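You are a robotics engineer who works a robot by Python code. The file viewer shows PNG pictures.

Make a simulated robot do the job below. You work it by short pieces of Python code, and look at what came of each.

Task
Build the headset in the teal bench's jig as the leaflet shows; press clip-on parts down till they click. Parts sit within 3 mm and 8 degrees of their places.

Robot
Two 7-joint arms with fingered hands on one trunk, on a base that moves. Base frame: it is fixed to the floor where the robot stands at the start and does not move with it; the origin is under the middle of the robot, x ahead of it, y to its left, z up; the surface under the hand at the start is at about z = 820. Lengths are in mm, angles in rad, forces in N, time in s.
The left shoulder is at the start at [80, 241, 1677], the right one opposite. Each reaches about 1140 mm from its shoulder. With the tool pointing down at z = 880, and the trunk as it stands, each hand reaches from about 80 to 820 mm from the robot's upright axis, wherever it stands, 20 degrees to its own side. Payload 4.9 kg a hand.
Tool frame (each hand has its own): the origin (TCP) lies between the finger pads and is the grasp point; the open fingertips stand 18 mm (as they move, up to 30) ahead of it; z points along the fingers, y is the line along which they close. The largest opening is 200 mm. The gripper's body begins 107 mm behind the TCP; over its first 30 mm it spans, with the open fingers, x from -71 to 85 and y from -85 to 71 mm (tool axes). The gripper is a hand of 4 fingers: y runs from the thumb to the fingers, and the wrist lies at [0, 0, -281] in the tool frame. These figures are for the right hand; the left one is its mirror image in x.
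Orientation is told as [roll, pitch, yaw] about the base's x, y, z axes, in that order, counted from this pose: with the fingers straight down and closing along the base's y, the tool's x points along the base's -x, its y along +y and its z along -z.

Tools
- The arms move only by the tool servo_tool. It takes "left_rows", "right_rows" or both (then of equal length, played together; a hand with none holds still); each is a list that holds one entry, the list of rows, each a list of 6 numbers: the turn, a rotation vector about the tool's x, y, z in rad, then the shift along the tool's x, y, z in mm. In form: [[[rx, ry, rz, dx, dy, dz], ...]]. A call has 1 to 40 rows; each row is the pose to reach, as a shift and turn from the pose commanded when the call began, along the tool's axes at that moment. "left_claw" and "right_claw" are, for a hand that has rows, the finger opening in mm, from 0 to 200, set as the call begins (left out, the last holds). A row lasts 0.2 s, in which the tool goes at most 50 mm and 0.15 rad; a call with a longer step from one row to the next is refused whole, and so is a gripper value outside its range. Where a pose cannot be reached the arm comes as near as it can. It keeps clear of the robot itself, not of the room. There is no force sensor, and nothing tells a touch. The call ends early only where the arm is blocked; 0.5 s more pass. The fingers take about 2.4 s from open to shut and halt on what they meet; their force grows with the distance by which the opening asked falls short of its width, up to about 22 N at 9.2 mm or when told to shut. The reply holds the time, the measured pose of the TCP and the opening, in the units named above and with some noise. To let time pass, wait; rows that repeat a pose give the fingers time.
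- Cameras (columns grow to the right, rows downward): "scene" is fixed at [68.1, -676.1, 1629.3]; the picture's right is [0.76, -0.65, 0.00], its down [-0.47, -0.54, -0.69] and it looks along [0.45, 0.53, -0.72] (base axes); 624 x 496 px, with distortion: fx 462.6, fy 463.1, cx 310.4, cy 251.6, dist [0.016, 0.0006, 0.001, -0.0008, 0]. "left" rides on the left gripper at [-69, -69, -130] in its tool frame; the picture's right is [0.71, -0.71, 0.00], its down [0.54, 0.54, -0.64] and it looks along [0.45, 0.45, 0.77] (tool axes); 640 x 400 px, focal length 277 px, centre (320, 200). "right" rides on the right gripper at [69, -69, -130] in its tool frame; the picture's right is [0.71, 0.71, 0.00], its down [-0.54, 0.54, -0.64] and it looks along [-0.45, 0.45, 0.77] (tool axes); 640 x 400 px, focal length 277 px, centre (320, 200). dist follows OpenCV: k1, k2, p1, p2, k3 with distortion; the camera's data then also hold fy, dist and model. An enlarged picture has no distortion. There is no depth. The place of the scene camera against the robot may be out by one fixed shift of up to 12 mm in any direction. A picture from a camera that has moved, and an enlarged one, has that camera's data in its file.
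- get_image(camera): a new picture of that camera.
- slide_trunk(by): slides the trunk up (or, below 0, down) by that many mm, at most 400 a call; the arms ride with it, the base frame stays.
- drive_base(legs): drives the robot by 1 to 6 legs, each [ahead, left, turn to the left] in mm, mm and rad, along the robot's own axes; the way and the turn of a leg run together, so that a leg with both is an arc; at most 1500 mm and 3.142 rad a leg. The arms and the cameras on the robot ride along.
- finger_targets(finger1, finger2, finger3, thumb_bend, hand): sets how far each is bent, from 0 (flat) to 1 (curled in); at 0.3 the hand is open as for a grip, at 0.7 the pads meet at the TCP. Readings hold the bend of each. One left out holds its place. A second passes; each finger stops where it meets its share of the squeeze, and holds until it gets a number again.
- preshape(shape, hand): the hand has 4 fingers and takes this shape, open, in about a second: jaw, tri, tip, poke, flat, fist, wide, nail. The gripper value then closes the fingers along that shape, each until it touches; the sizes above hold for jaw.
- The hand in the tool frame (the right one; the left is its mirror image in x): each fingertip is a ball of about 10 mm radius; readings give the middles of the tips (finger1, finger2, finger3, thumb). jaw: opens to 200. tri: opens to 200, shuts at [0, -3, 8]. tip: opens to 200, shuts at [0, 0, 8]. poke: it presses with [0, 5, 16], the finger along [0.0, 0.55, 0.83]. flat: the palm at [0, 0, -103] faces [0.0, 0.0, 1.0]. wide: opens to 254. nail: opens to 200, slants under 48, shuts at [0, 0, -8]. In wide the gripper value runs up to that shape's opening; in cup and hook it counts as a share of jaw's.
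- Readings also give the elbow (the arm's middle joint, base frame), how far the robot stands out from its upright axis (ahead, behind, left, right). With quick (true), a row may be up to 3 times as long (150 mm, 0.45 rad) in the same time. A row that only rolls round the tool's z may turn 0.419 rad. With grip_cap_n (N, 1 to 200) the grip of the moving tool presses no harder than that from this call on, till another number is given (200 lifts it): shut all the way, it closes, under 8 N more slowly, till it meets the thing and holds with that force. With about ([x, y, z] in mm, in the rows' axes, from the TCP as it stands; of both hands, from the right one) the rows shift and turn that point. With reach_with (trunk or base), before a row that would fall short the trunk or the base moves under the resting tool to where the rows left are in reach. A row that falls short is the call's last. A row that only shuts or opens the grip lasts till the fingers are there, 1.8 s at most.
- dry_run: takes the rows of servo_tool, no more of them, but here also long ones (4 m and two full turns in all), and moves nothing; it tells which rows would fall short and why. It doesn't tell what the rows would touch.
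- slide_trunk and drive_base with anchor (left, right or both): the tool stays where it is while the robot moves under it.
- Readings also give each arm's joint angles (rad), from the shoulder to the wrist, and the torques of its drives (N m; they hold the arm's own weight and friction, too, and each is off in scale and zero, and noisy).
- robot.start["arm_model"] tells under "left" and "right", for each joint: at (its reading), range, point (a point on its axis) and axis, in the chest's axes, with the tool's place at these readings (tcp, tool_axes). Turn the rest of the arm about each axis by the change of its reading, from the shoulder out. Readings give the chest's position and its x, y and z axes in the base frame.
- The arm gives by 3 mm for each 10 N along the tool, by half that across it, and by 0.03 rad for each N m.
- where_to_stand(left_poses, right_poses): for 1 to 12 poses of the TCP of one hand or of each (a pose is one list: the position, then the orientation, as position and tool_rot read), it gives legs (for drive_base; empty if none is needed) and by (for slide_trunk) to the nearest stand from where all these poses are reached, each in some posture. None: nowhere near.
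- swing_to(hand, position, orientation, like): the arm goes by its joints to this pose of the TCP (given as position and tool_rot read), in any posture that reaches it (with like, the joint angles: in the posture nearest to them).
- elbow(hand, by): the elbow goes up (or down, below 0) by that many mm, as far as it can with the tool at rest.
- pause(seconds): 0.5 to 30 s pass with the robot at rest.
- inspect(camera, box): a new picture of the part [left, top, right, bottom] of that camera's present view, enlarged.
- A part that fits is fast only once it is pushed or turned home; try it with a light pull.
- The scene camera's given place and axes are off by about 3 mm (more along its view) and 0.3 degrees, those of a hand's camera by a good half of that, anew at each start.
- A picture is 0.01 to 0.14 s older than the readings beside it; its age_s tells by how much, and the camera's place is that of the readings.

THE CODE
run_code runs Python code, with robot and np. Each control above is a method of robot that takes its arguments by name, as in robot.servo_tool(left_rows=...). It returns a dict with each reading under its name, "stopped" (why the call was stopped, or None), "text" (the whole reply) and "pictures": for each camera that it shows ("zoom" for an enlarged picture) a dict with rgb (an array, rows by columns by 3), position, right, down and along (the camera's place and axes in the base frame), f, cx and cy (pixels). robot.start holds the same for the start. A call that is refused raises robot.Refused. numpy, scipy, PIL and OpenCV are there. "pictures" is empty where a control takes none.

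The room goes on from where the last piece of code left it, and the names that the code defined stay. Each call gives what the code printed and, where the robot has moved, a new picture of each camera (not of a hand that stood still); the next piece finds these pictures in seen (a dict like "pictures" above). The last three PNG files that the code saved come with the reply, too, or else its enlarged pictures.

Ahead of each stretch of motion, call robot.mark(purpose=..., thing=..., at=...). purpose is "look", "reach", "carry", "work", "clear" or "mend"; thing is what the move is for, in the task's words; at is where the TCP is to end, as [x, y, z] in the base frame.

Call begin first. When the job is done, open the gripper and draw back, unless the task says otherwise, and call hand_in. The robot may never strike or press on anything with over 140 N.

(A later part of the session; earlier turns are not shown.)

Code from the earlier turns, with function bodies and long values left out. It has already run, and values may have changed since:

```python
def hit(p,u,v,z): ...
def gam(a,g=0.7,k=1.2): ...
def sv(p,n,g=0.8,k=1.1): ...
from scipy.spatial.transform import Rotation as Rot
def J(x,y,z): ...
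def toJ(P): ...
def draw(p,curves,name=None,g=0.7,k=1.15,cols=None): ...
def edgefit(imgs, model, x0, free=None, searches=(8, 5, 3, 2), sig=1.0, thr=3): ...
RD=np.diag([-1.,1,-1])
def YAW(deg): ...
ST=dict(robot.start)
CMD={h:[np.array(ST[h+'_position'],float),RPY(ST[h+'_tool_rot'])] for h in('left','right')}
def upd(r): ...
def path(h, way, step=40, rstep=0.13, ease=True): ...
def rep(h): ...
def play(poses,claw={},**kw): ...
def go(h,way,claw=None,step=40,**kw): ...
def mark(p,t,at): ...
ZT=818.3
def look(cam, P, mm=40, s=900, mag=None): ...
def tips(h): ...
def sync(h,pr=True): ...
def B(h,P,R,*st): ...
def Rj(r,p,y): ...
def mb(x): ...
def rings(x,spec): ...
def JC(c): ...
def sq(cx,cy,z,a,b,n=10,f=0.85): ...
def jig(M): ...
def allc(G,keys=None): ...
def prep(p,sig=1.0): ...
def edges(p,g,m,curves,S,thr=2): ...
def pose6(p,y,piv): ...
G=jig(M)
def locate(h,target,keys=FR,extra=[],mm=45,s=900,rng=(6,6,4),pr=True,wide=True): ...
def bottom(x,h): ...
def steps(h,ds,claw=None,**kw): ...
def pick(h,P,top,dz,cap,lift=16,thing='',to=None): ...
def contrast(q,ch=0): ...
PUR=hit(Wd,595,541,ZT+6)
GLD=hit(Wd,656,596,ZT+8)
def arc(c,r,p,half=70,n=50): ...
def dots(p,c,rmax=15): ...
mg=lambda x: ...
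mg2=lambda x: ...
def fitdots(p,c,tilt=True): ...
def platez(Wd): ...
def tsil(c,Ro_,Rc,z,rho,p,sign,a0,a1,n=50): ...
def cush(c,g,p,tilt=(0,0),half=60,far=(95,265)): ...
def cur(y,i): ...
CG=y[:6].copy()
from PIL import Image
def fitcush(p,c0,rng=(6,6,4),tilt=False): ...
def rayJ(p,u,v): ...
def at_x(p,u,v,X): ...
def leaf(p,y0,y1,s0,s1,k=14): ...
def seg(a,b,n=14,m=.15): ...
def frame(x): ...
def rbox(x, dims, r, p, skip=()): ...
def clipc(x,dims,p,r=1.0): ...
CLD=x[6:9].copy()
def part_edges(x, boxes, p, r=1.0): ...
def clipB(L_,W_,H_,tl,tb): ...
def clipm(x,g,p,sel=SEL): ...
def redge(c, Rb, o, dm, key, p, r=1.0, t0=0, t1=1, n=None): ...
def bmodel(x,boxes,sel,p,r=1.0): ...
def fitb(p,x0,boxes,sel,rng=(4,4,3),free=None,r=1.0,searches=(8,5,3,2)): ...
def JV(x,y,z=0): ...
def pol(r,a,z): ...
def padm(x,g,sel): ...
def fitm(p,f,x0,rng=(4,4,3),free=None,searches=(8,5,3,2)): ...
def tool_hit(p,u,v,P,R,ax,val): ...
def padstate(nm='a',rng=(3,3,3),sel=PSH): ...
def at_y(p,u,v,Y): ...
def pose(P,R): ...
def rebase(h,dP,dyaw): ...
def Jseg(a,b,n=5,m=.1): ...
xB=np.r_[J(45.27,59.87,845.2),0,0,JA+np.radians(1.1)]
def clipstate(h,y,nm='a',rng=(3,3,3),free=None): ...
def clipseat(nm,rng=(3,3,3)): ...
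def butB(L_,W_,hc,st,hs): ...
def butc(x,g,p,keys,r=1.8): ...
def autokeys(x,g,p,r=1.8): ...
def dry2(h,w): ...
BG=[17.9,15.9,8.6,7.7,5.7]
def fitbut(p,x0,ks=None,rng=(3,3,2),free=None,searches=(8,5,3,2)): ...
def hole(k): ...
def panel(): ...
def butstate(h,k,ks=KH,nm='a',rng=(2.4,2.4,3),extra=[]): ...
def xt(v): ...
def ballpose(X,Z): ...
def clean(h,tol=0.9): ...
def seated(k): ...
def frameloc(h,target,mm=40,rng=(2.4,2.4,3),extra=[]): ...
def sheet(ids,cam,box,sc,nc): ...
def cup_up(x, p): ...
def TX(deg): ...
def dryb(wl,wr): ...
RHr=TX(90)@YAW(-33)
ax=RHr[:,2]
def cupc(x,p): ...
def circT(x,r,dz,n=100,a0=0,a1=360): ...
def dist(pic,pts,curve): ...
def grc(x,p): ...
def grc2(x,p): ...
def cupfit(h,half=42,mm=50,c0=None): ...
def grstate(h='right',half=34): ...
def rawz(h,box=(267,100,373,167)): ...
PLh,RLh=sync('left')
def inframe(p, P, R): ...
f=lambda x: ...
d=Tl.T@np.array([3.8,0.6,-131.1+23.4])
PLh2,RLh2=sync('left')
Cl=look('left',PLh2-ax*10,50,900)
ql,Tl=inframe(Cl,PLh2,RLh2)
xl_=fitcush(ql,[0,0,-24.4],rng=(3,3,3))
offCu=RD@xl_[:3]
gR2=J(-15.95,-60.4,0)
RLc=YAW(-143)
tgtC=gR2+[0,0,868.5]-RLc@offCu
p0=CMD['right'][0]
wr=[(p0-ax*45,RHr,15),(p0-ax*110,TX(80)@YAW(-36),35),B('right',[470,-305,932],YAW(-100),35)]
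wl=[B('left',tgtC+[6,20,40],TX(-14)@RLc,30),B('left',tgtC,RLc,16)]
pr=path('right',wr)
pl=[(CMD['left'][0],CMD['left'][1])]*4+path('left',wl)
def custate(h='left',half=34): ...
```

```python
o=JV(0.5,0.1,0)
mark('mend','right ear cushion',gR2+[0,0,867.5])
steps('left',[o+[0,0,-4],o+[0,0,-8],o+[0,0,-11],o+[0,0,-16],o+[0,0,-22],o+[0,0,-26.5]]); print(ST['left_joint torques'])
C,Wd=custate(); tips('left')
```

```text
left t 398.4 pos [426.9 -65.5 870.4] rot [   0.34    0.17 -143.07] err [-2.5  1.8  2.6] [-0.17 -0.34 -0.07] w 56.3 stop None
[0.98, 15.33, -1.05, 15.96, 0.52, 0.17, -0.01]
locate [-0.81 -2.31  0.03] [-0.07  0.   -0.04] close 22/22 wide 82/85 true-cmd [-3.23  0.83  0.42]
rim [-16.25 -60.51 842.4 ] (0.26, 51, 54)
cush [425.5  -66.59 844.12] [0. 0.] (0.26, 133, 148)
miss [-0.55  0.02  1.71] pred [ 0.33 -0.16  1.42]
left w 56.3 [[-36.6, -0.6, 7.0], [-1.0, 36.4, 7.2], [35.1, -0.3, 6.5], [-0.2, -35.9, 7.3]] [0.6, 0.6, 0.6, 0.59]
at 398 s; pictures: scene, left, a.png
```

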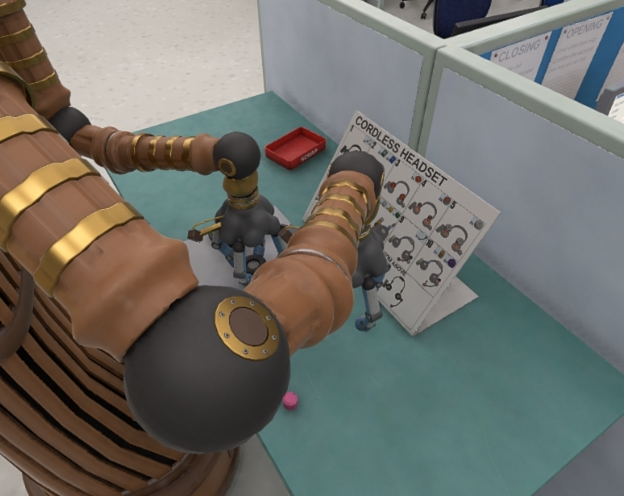

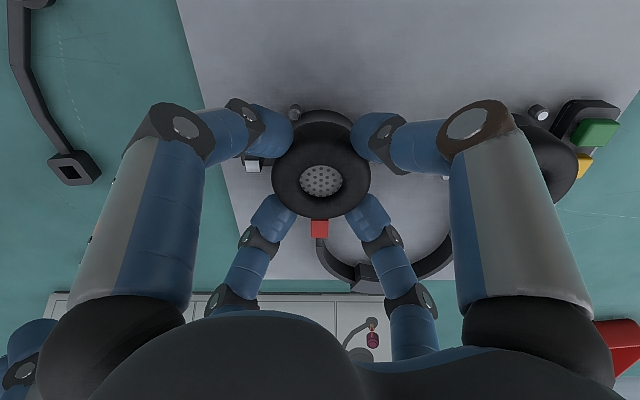

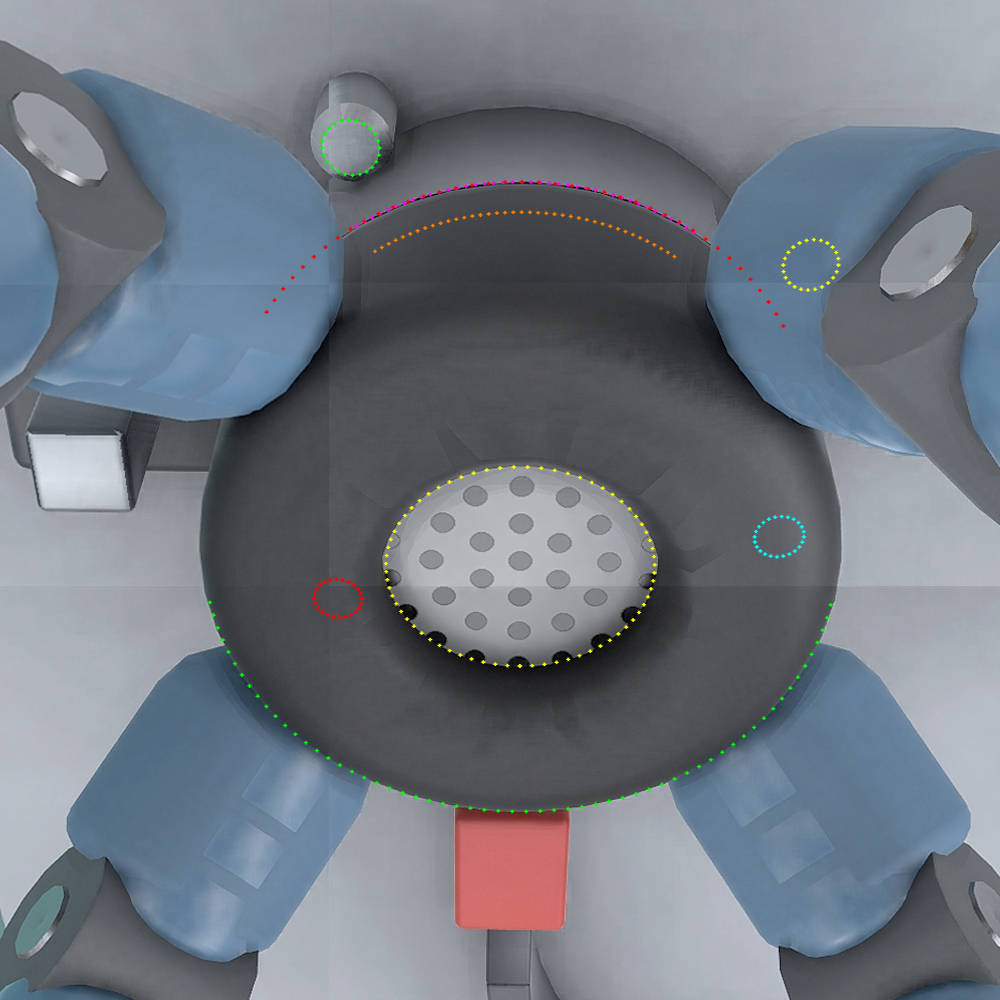

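```python
mark('work','right ear cushion',gR2+[0,0,866])
steps('left',[[0,0,-3],[0,0,-6],[0,0,-8.5]]); print(ST['left_joint torques'])
C,Wd=custate(); tips('left'); A0=rawz('left')
```

```text
left t 399.3 pos [428.  -65.7 868.7] rot [   0.4     0.11 -143.18] err [-1.4  1.6  9.4] [-0.25 -0.33 -0.18] w 56.7 stop None
[1.22, 8.68, -0.4, 5.07, 0.13, 0.83, -0.01]
locate [-0.07 -2.54 -1.26] [-0.08  0.1  -0.1 ] close 17/17 wide 86/95 true-cmd [-2.97  0.64  7.8 ]
rim [-16.23 -60.54 842.4 ] (0.23, 47, 48)
cush [425.53 -66.66 844.06] [0. 0.] (0.25, 133, 146)
miss [-0.53 -0.01  1.65] pred [ 0.59 -0.35  0.3 ]
left w 56.7 [[-37.0, -0.3, 8.1], [-1.0, 36.4, 7.2], [35.0, -0.3, 7.2], [0.3, -36.4, 6.8]] [0.6, 0.6, 0.6, 0.59]
at 399 s; pictures: scene, a.png
```

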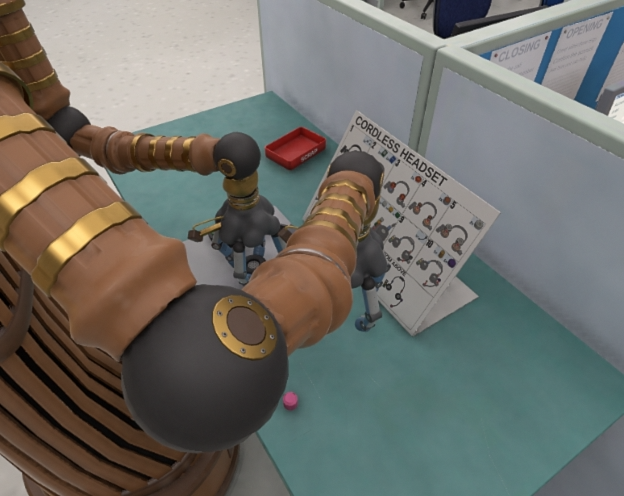

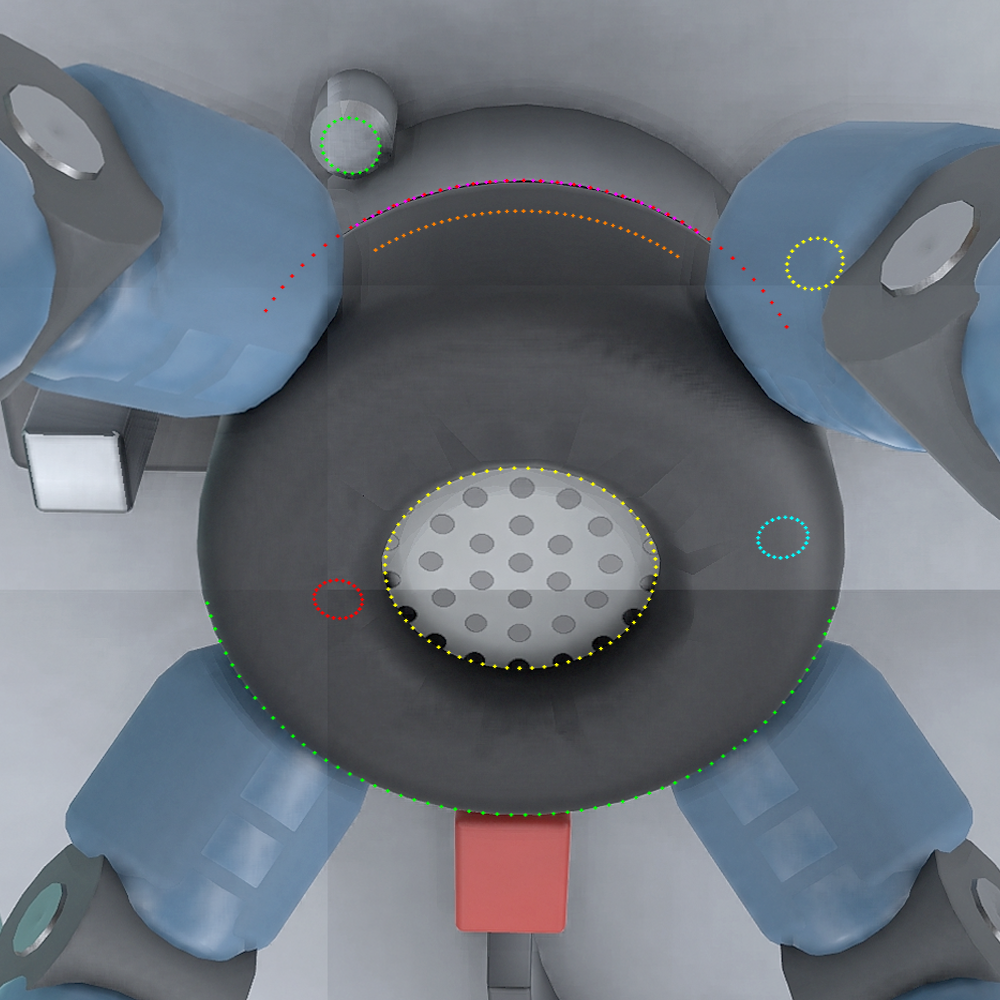

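```python
steps('left',[[0,0,5],[0,0,9],[0,0,12]]); print(ST['left_joint torques'])
A1=rawz('left')
C,Wd=custate()
Image.fromarray(gam(np.vstack([A0,A1]),.6,1.1)).save('b.png')
```

```text
left t 400.2 pos [426.3 -63.2 871. ] rot [   0.4     0.17 -143.18] err [-3.1  4.1 -0.3] [-0.22 -0.38 -0.18] w 55.7 stop None
[1.62, 14.9, -0.41, 17.18, 0.08, -0.07, -0.07]
locate [-0.56 -1.23 -1.37] [-0.09 -0.2  -0.  ] close 12/16 wide 71/78 true-cmd [-2.75  2.63 -2.3 ]
rim [-15.62 -58.81 842.4 ] (0.23, 49, 54)
cush [426.09 -65.   844.72] [0. 0.] (0.3, 127, 144)
miss [-0.82 -0.01  2.31] pred [ 0.02 -0.    2.2 ]
at 400 s; pictures: scene, left, a.png, b.png
```

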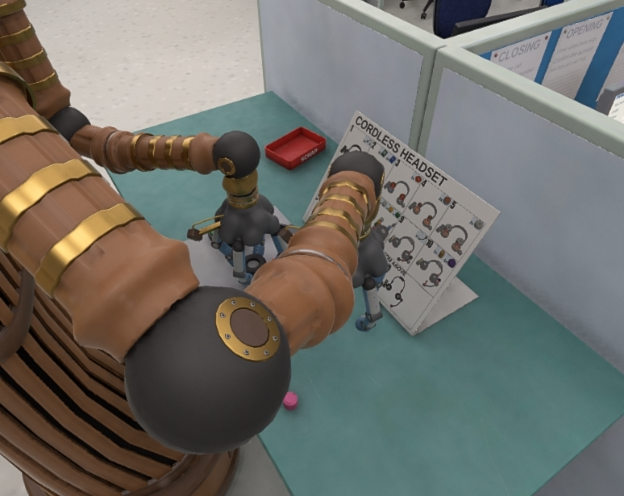

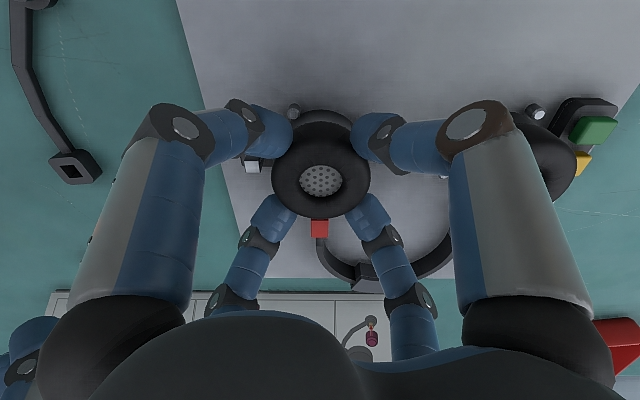

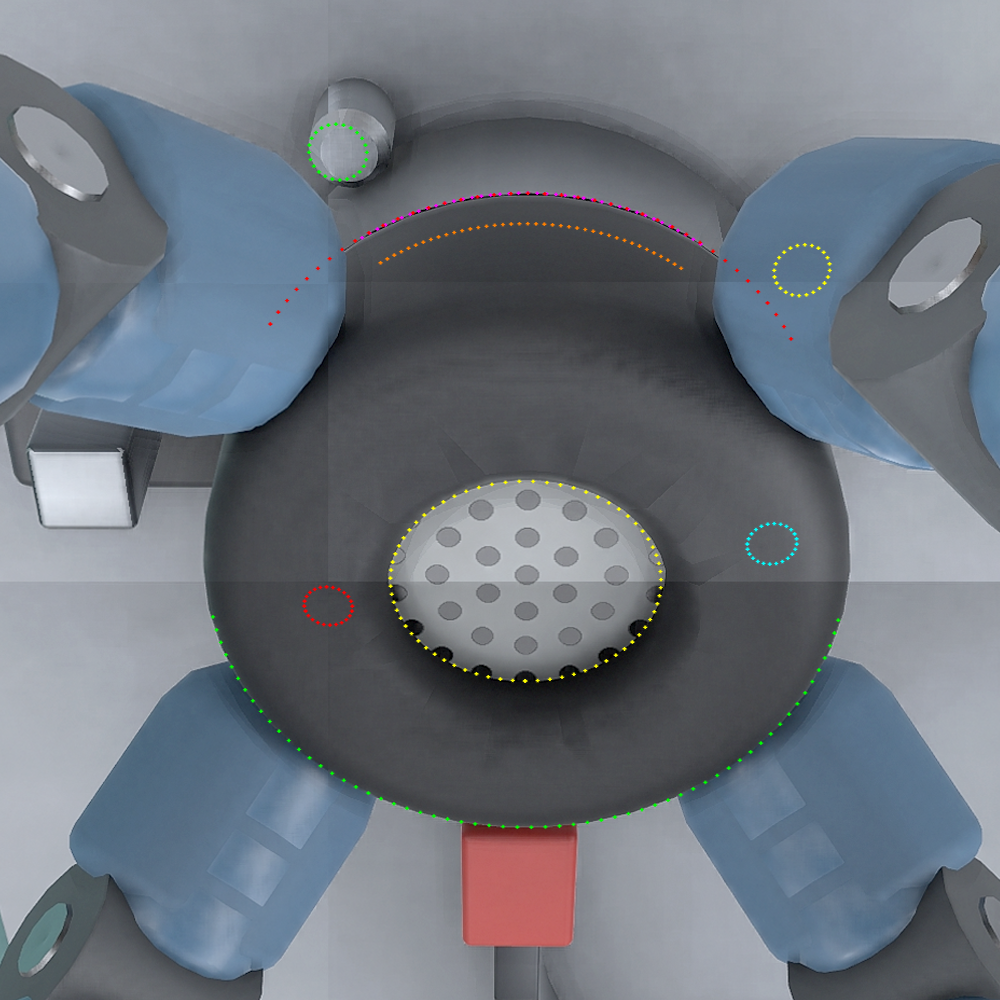

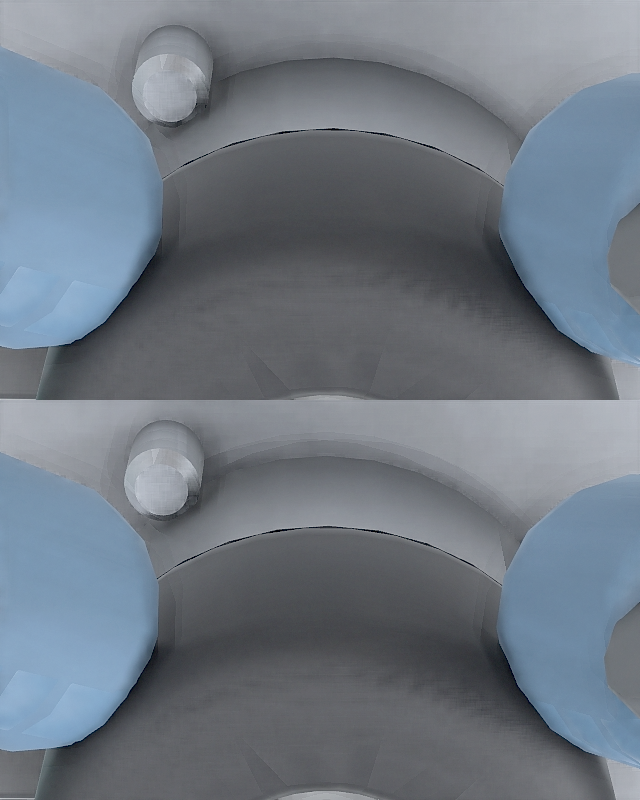

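```python
print(toJ(GLD) if np.ndim(GLD)==1 and len(GLD)==3 else GLD, PUR)
steps('left',[JV(0,-1,-3.2)])
mark('clear','right ear cushion',gR2+[0,0,900])
steps('left',[[0,0,0],[0,0,0]],claw=80)
p0=CMD['left'][0]
w=[(p0+[0,0,34],RLc,15),B('left',J(20,40,925),RLc),B('left',J(190,185,930),RLc),B('left',J(340,180,915),RLc),B('left',J(402,148,890),RLc,30)]
dry2('left',w+[B('left',J(415,145,840),RLc)])
go('left',w[:1])
mark('reach','gold capsule',J(402,148,890))
go('left',w[1:],claw=44)
print(ST['left_elbow'])
P,R=sync('left')
Lg1=look('left',J(390,130,825),70,1000); sv(Lg1,'a')
```

```text
[420.352 144.396 826.3  ] [823.444  53.82  824.3  ]
left t 400.8 pos [427.5 -65.3 868.7] rot [   0.4     0.17 -143.07] err [-1.8  3.   0.6] [-0.22 -0.38 -0.07] w 55.7 stop None
left t 402.4 pos [427.2 -65.7 868.4] rot [   0.4     0.17 -143.07] err [-2.1  2.6  0.3] [-0.22 -0.38 -0.07] w 80.5 stop None
every row is in reach
left fingertips at the last pose, as now bent (base frame): [[843.0, 48.0, 835.0], [912.0, 38.0, 836.0], [922.0, 107.0, 835.0], [852.0, 117.0, 835.0]]
left t 403.4 pos [426.  -63.7 903.6] rot [   0.46    0.17 -143.18] err [-3.3  4.6  1.5] [-0.26 -0.41 -0.18] w 80.5 stop None
left t 407.1 pos [870.   81.3 892.9] rot [   0.29    0.   -143.07] err [-2.   1.1  1.5] [-0.23 -0.17 -0.07] w 42.9 stop None
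[474.5, 225.1, 1198.3]
left now [868.52  82.22 893.73] [   0.14    0.05 -143.06] off [-3.46  2.07  2.33] [-0.09 -0.12 -0.06] 0
at 407 s; pictures: scene, left, a.png
```

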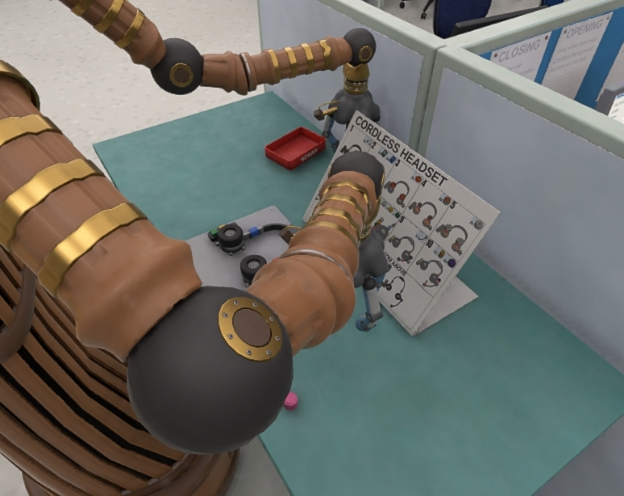

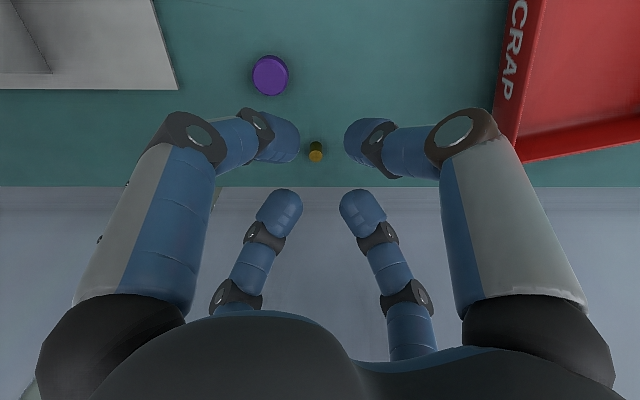

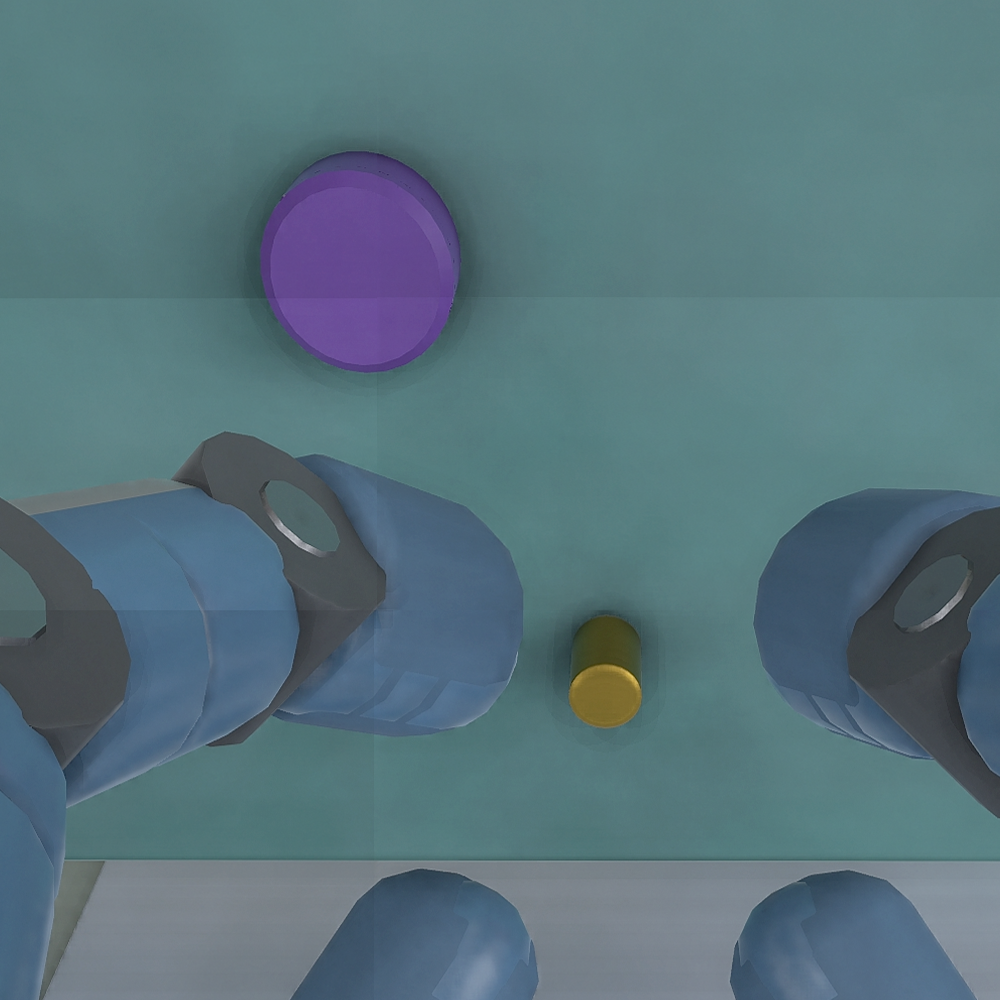

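```python
GY=np.array([526.1,-314.4,ZT+14.3])
dry2('right',[B('right',GY+[0,0,18],YAW(-116)),B('right',GY,YAW(-116)),B('right',[500,-200,900],YAW(-105)),B('right',hole(1)+[0,0,58],Rj(0,0,-90)),B('right',hole(1)+[0,0,10],Rj(0,0,-90)),B('right',hole(1)+JV(23,0,10),Rj(0,0,-90))])
Cb=look('right',GY,25,800)
x0=np.r_[GY,0,0,np.radians(52.1)]
xg,cs=fitbut(Cb,x0,rng=(4,4,0),free=[0,1,5]); draw(Cb,cs,'a')
for yw in(-116,-120,-128):
    R_=YAW(yw); print(yw,[toJ(GY+R_@np.array(v)).round(0) for v in([145,0,-13],[-145,0,-13],[0,75,-90],[0,-75,-90],[69,-69,-130])])
```

```text
every row is in reach
right fingertips at the last pose, as now bent (base frame): [[504.0, 144.0, 839.0], [549.0, 85.0, 839.0], [490.0, 41.0, 840.0], [446.0, 100.0, 840.0]]
fit [ 525.65 -314.09  832.6 ] [ 0.    0.   52.27] (0.37, 29, 48)
-116 [array([ 162., -154.,  846.]), array([  73., -430.,  846.]), array([ 189., -315.,  923.]), array([  46., -269.,  923.]), array([  73., -205.,  963.])]
-120 [array([ 172., -157.,  846.]), array([  63., -426.,  846.]), array([ 187., -320.,  923.]), array([  48., -264.,  923.]), array([  79., -202.,  963.])]
-128 [array([ 190., -166.,  846.]), array([  45., -417.,  846.]), array([ 183., -329.,  923.]), array([  53., -254.,  923.]), array([  92., -198.,  963.])]
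at 407 s; pictures: scene, a.png
```

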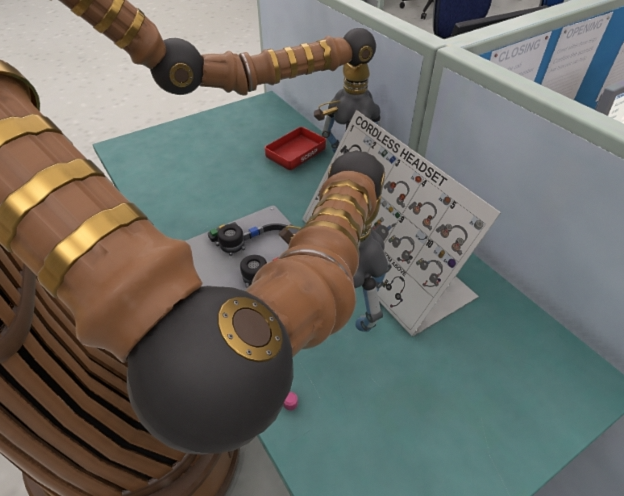

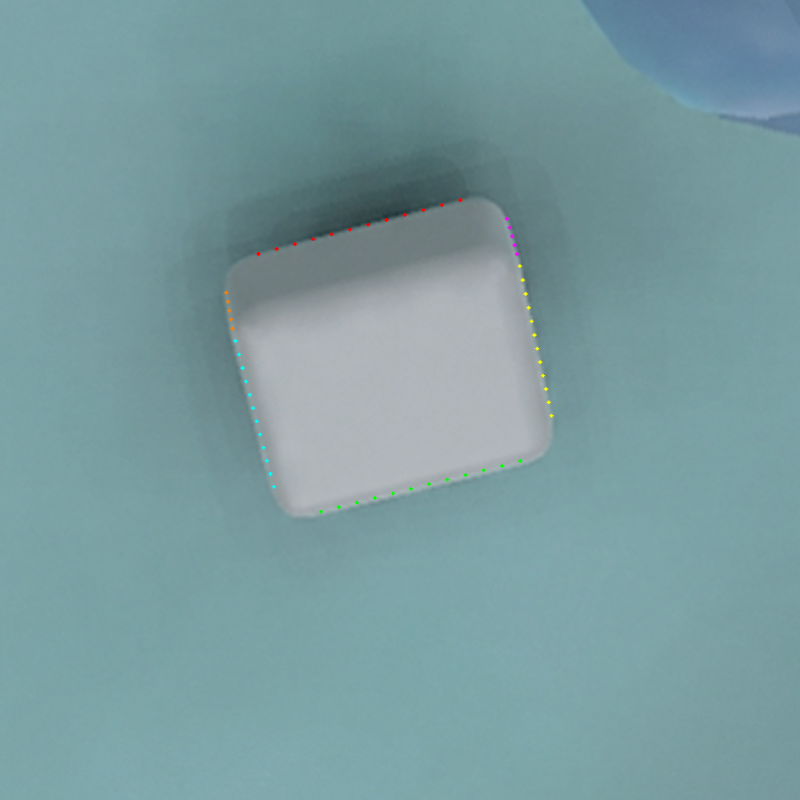

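```python
GY=xg[:3].copy(); Rgy=YAW(-117)
mark('reach','grey button',GY+[0,0,18])
upd(robot.preshape(shape='nail',hand='right'))
p0=CMD['right'][0]
pr=path('right',[(p0+[8,-1,-8],YAW(-103),6),B('right',GY+[-20,3,70],YAW(-112),12),B('right',GY+[0,0,38],Rgy,14),B('right',GY+[0,0,18],Rgy,10)]); print(len(pr))
play({'right':pr},{'right':34},grip_cap_n=5); tips('right')
P,R=sync('right')
Cb=look('right',GY,25,800)
xg,cs=fitbut(Cb,xg,rng=(3,3,2),free=[0,1,2,5]); xg0,_=fitbut(Cb,np.r_[xg[:2],GY[2],xg[3:]],rng=(2,2,0),free=[0,1,5]); draw(Cb,cs,'a'); print(xg[:3]-P,xg0[:3]-P)
```

```text
10
right t 411.2 pos [ 526.6 -313.7  851. ] rot [  -0.17   -0.06 -116.83] err [ 0.4  0.7 -0.1] [0.03 0.18 0.17] w 37.6 stop None
right w 37.6 [[145.5, 0.3, -12.9], [0.0, 26.5, -7.7], [-146.2, -0.7, -13.2], [-0.2, -32.1, -6.9]] [0.0, 0.69, 0.0, 0.56]
right now [ 526.13 -314.5   851.99] [  -0.11   -0.19 -116.97] off [-0.02 -0.11  0.89] [-0.12  0.18  0.03] 0
fit [ 526.22 -313.7   835.6 ] [ 0.    0.   51.93] (0.17, 47, 58)
fit [ 526.71 -315.21  832.6 ] [ 0.    0.   51.98] (0.22, 44, 53)
[  0.084   0.793 -16.388] [  0.581  -0.709 -19.393]
at 411 s; pictures: scene, right, a.png
```

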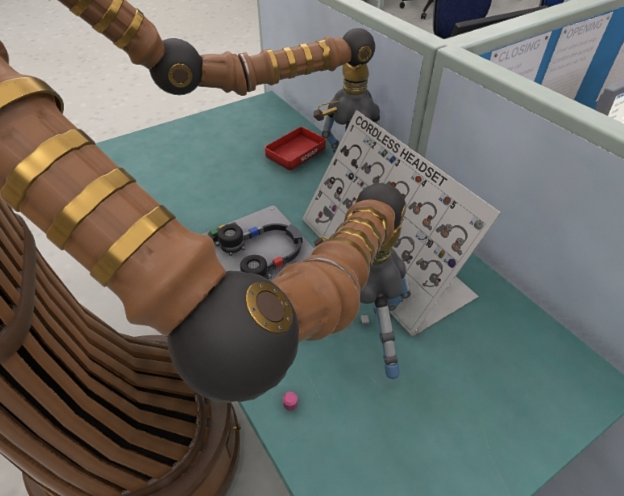

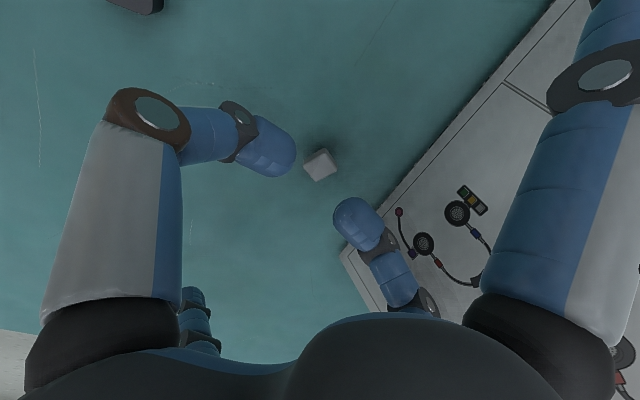

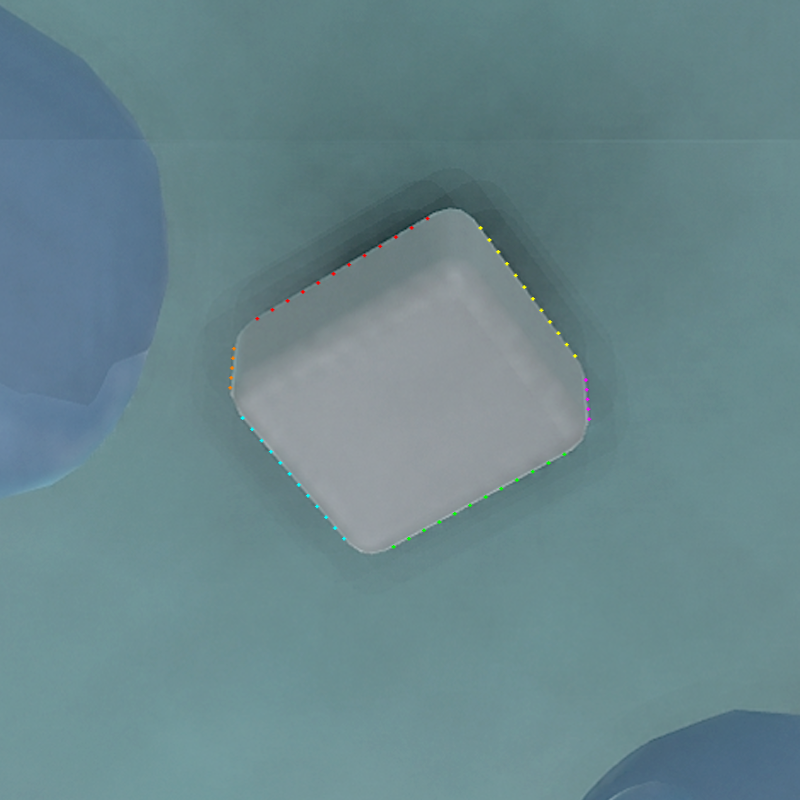

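```python
d=np.array([0.3,0.2,-18.6]); mark('reach','grey button',P+d)
steps('right',[d+[0,0,10],d+[0,0,3],d]); ok=clean('right'); tips('right')
P,R=sync('right')
Cb=look('right',P,25,800)
xg,cs=fitbut(Cb,np.r_[P+[0,0,1],0,0,xg[5]],rng=(2,2,2),free=[0,1,2,5]); draw(Cb,cs,'a'); print(xg[:3]-P)
```

```text
right t 412.3 pos [ 525.5 -313.2  833.1] rot [  -0.29   -0.06 -116.83] err [-1.   1.   0.6] [0.08 0.28 0.17] w 33.2 stop None
turn err 0.34 dz 0.6
right w 33.2 [[145.3, -0.4, -11.2], [0.0, 26.5, -7.7], [-146.2, -0.7, -13.2], [0.4, -27.4, -7.8]] [0.0, 0.69, 0.0, 0.58]
right now [ 525.75 -315.44  832.63] [  -0.09   -0.2  -116.98] off [-0.71 -1.25  0.13] [-0.14  0.17  0.02] 0
fit [ 526.07 -314.6   834.85] [ 0.    0.   51.87] (0.25, 53, 58)
[0.327 0.835 2.225]
at 412 s; pictures: scene, right, a.png
```

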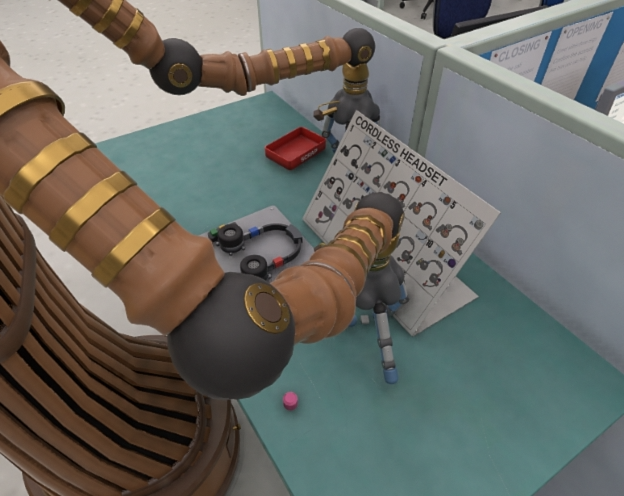

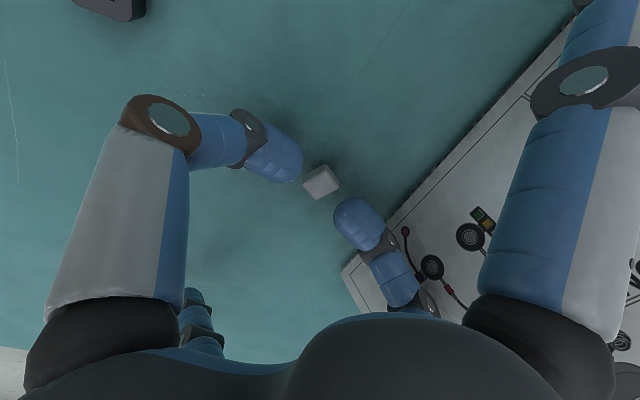

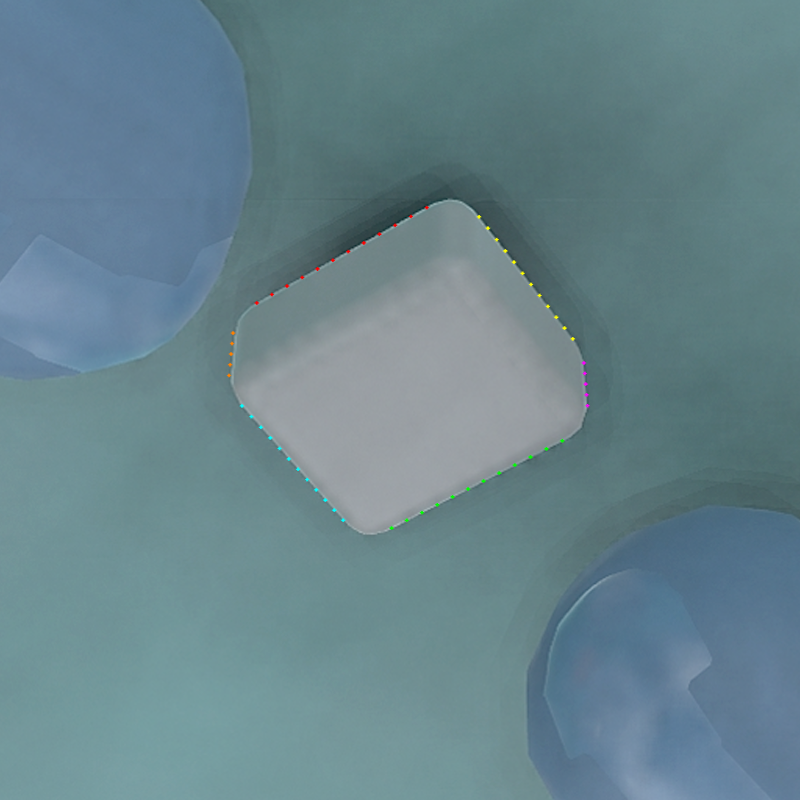

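```python
steps('right',[[0,0,0]],claw=0,grip_cap_n=5); tips('right')
mark('carry','grey button',hole(1)+[0,0,18])
p0=CMD['right'][0]
go('right',[(p0+[0,0,16],Rgy,8),(p0+JV(-14,4,34),YAW(-112),14)]); tips('right')
P,R=sync('right')
Cb=look('right',P,22,800); q,T=inframe(Cb,P,R)
x0=np.array([0,0,1.5,0,0,np.pi]); print([k[1] for k in autokeys(x0,BG,q)])
draw(q,butc(x0,BG,q,autokeys(x0,BG,q)),'a')
```

```text
right t 414.0 pos [ 526.9 -313.6  834.4] rot [  -0.17   -0.06 -116.83] err [0.4 0.6 1.9] [0.03 0.18 0.17] w 8.3 stop None
right w 8.3 [[135.2, -0.5, -3.6], [-0.2, 15.2, -8.2], [-135.3, 0.6, -3.8], [-0.5, -14.1, -8.1]] [0.12, 0.73, 0.13, 0.63]
right t 415.4 pos [ 513.  -307.7  866.5] rot [  -0.4     0.11 -111.9 ] err [-0.1  0.6  0. ] [0.26 0.33 0.1 ] w 7.7 stop None
right w 7.7 [[127.9, 0.4, 0.8], [-0.2, 15.2, -8.2], [-121.9, 0.1, 2.9], [0.7, -13.9, -7.6]] [0.17, 0.73, 0.22, 0.63]
right now [ 512.4  -309.29  866.63] [  -0.36    0.03 -111.89] off [-0.75 -1.02  0.13] [0.16 0.32 0.11] 0
[(0, 1, -1), (0, -1, 1), (1, 1, -1), (1, -1, 1), (2, 1, -1), (2, -1, 1)]
at 415 s; pictures: scene, right, a.png
```

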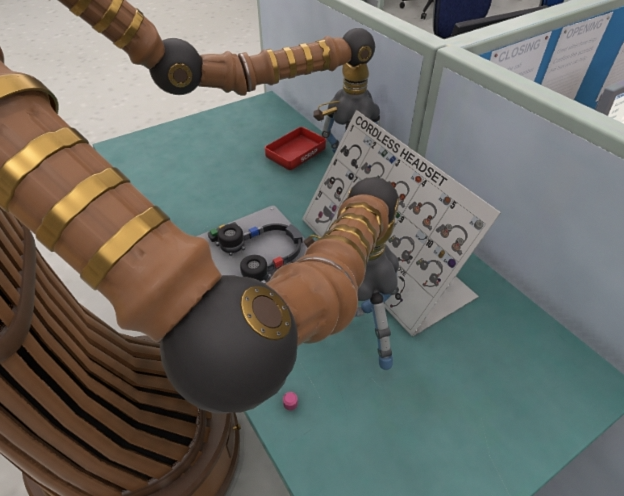

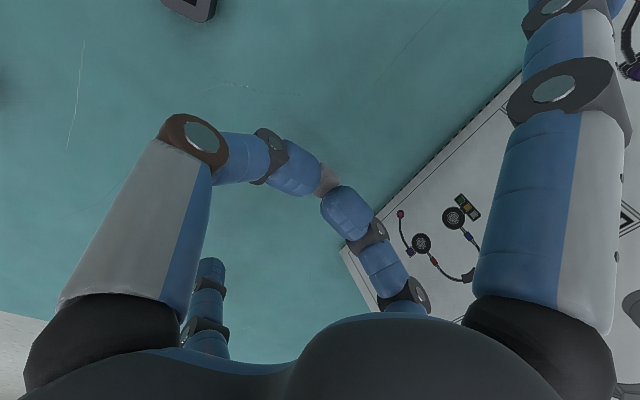

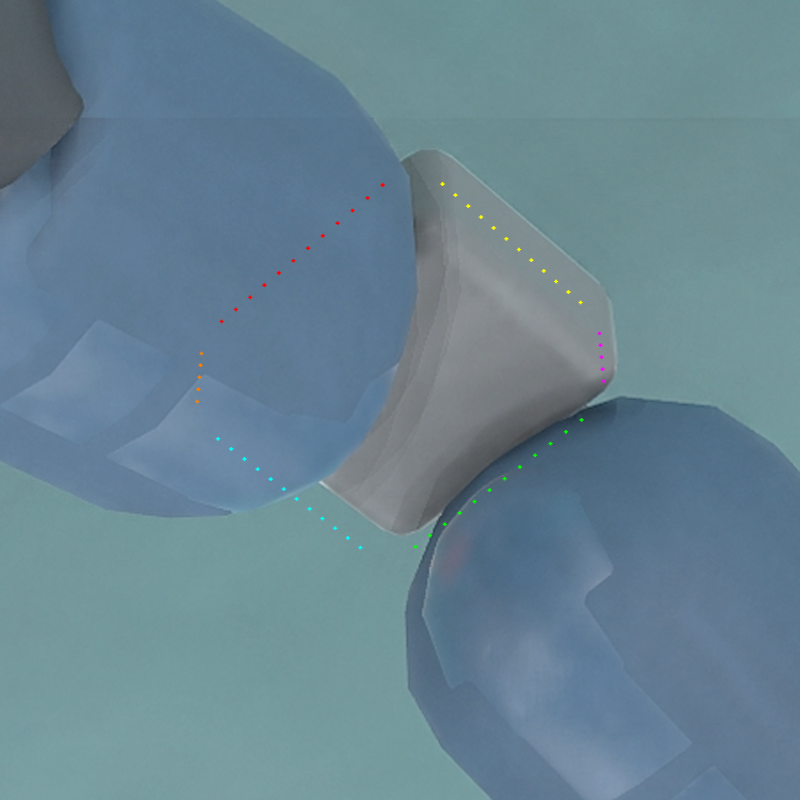

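```python
KHR=[(0,(1,1,-1),0.05,0.95,12),(0,(2,1,-1),0.05,0.95,5),(0,(0,-1,1),0.0,0.08,3),(0,(0,-1,1),0.86,1,3),(0,(1,-1,1),0.0,0.3,6)]
x1,cs=fitbut(q,x0,KHR,rng=(3,3,0),free=[0,1,5]); draw(q,cs,'a')
x2,cs2=fitbut(q,x1,KHR,rng=None,free=[0,1,2,5]); x3,cs3=fitbut(q,x1,KHR,rng=None,free=[0,1,4,5]); draw(q,cs3,'b')
c,Rb=frame(x3); print(c+Rb@[0,0,-14.3])
```

```text
fit [-1.7  -0.77  1.5 ] [  0.     0.   180.27] (0.26, 27, 28)
fit [-1.55 -0.57  1.18] [  0.     0.   180.07] (0.16, 27, 29)
fit [-1.59 -0.7   1.5 ] [  0.    -1.33 180.09] (0.06, 28, 29)
[ -1.925  -0.7   -12.796]
at 415 s; pictures: a.png, b.png
```

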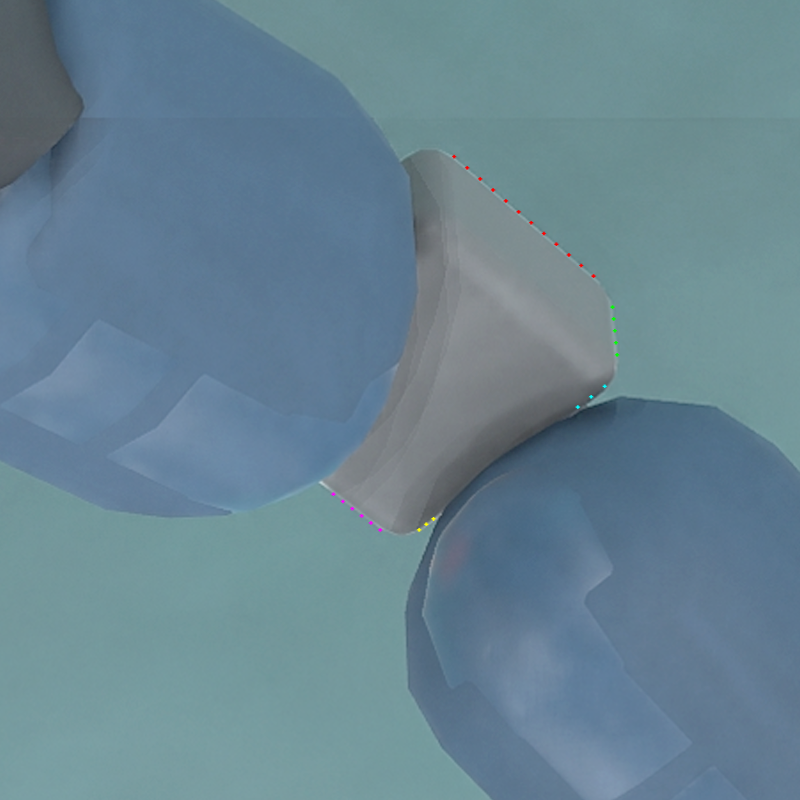

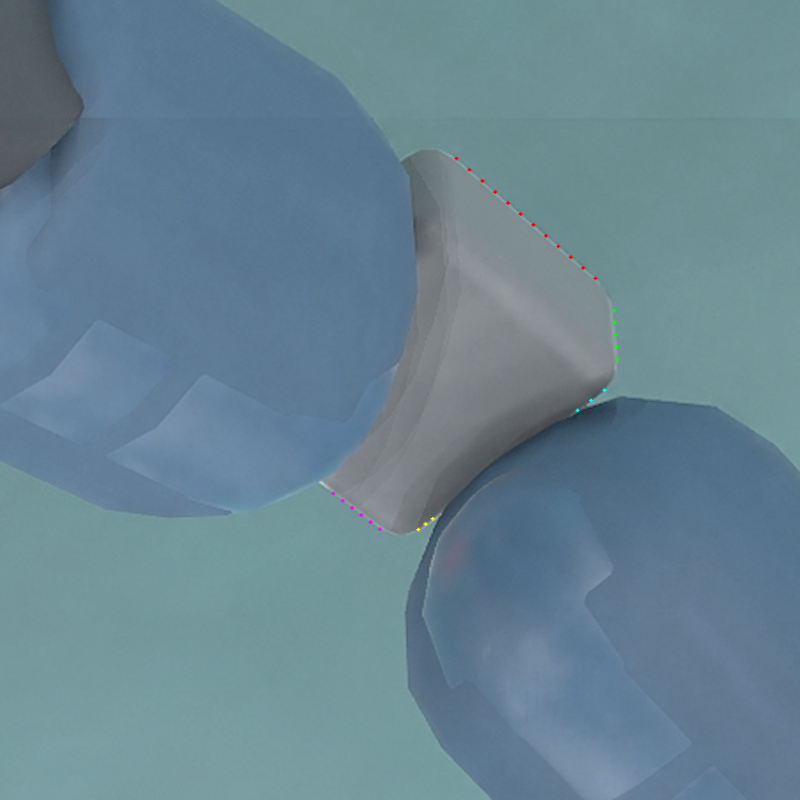

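```python
offB=RD@x2[:3]; RBt=RD@frame(x2)[1]; Rh=Rj(0,0,-90)
print(toJ(xB[:3]),CLD)
for dy in (30,50,70):
    print(dy); dry2('right',[B('right',J(60,-200,897),Rh),B('right',hole(1)+[0,0,61],Rh),B('right',hole(1)+[0,0,12],Rh),B('right',hole(1)+JV(0,dy,16),Rh)])
```

```text
[ 45.27  59.87 845.2 ] [19.763 13.789 16.799]
30
right hand would fall short: row 4 (row 4: the arm would meet the other arm; short by 5.0 mm and 0.0 rad; the last pose is in reach with the trunk moved by 50.0 mm; with reach_with the robot looks for a place from which the rows are in reach)
right fingertips at the last pose, as now bent (base frame): [[497.0, 252.0, 852.0], [494.0, 123.0, 860.0], [462.0, 5.0, 851.0], [465.0, 127.0, 861.0]]
50
right hand would fall short: row 4 (row 4: the arm would meet the other arm; short by 24.0 mm and 0.0 rad; the last pose is in reach with the trunk moved by 50.0 mm; with reach_with the robot looks for a place from which the rows are in reach)
right fingertips at the last pose, as now bent (base frame): [[499.0, 272.0, 852.0], [496.0, 143.0, 860.0], [464.0, 24.0, 851.0], [468.0, 147.0, 861.0]]
70
right hand would fall short: row 4 (row 4: the arm would meet the other arm; short by 44.0 mm and 0.0 rad; the last pose is in reach with the trunk moved by 50.0 mm; with reach_with the robot looks for a place from which the rows are in reach)
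right fingertips at the last pose, as now bent (base frame): [[502.0, 292.0, 852.0], [499.0, 163.0, 860.0], [467.0, 44.0, 851.0], [470.0, 167.0, 861.0]]
at 415 s; pictures: scene
```

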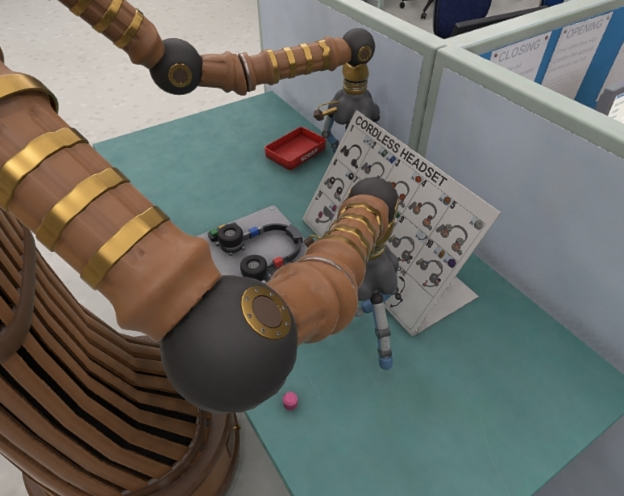

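```python
PL_,RL_=sync('left')
Lc1=look('left',J(415,145,828),16,800); Lp1=look('left',J(360,115,825),22,800)
def cylm(x,p,r,h,ch=0.0):
    # x: top centre + tilt; silhouette: far half of the top, near arc of the bottom, two sides
    Rb=Rot.from_rotvec([x[3],x[4],0]).as_matrix(); o=Rb.T@(p['position']-x[:3]); az=np.degrees(np.arctan2(o[1],o[0])); da=np.degrees(np.arccos(min(1,r/np.hypot(o[0],o[1]))))
    sides=[x[:3]+seg(np.array([r*np.cos(a),r*np.sin(a),-ch-.5]),np.array([r*np.cos(a),r*np.sin(a),-h+ch+.5]),14)@Rb.T for a in np.radians([az-da,az+da])]
    return [circT(x,r-ch*.3,-ch*.3,40,az+100,az+260),circT(x,r-ch*.3,-h+ch*.3,24,az-60,az+60)]+sides
u=(605,697); c0=hit(Lg1,*u,ZT+16); print(toJ(c0))
f=lambda x:cylm(x,Lc1,x[5],x[2]-ZT,0.8)
x,e=edgefit([Lc1],f,np.r_[c0,0,0,5.15],free=[0,1,2,5],thr=1,searches=(14,8,5,3)); print(toJ(x[:3]),x[2]-ZT,x[5],e); xGd=x.copy(); draw(Lc1,f(x),'a')
c0=hit(Lg1,358,268,ZT+12); print(toJ(c0))
f=lambda x:[circT(x,x[6],0,80)]+[cylm(np.r_[x[:2],x[2]-x[7],0,0],Lp1,x[5],x[2]-x[7]-ZT)[i] for i in(0,1)]
x,e=edgefit([Lp1],f,np.r_[c0,0,0,11.8,10.5,1.3],free=[0,1,2,5,6],thr=1,searches=(14,8,5,3)); print(toJ(x[:3]),x[2]-ZT,x[5:],e); xPu=x.copy(); draw(Lp1,f(x),'b')
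print(toJ(PL_))
```

```text
left now [868.72  81.82 893.25] [   0.38    0.16 -143.12] off [-3.26  1.67  1.85] [-0.21 -0.35 -0.12] 0
[416.164 144.597 834.3  ]
[416.772 144.404 834.363] 16.062501352379854 5.284131628955765 (0.54, 68, 92)
[357.645 114.599 830.3  ]
[357.641 114.716 832.355] 14.05484243637136 [11.609 10.949  1.3  ] (0.81, 38, 69)
[401.254 148.575 893.246]
at 415 s; pictures: a.png, b.png
```

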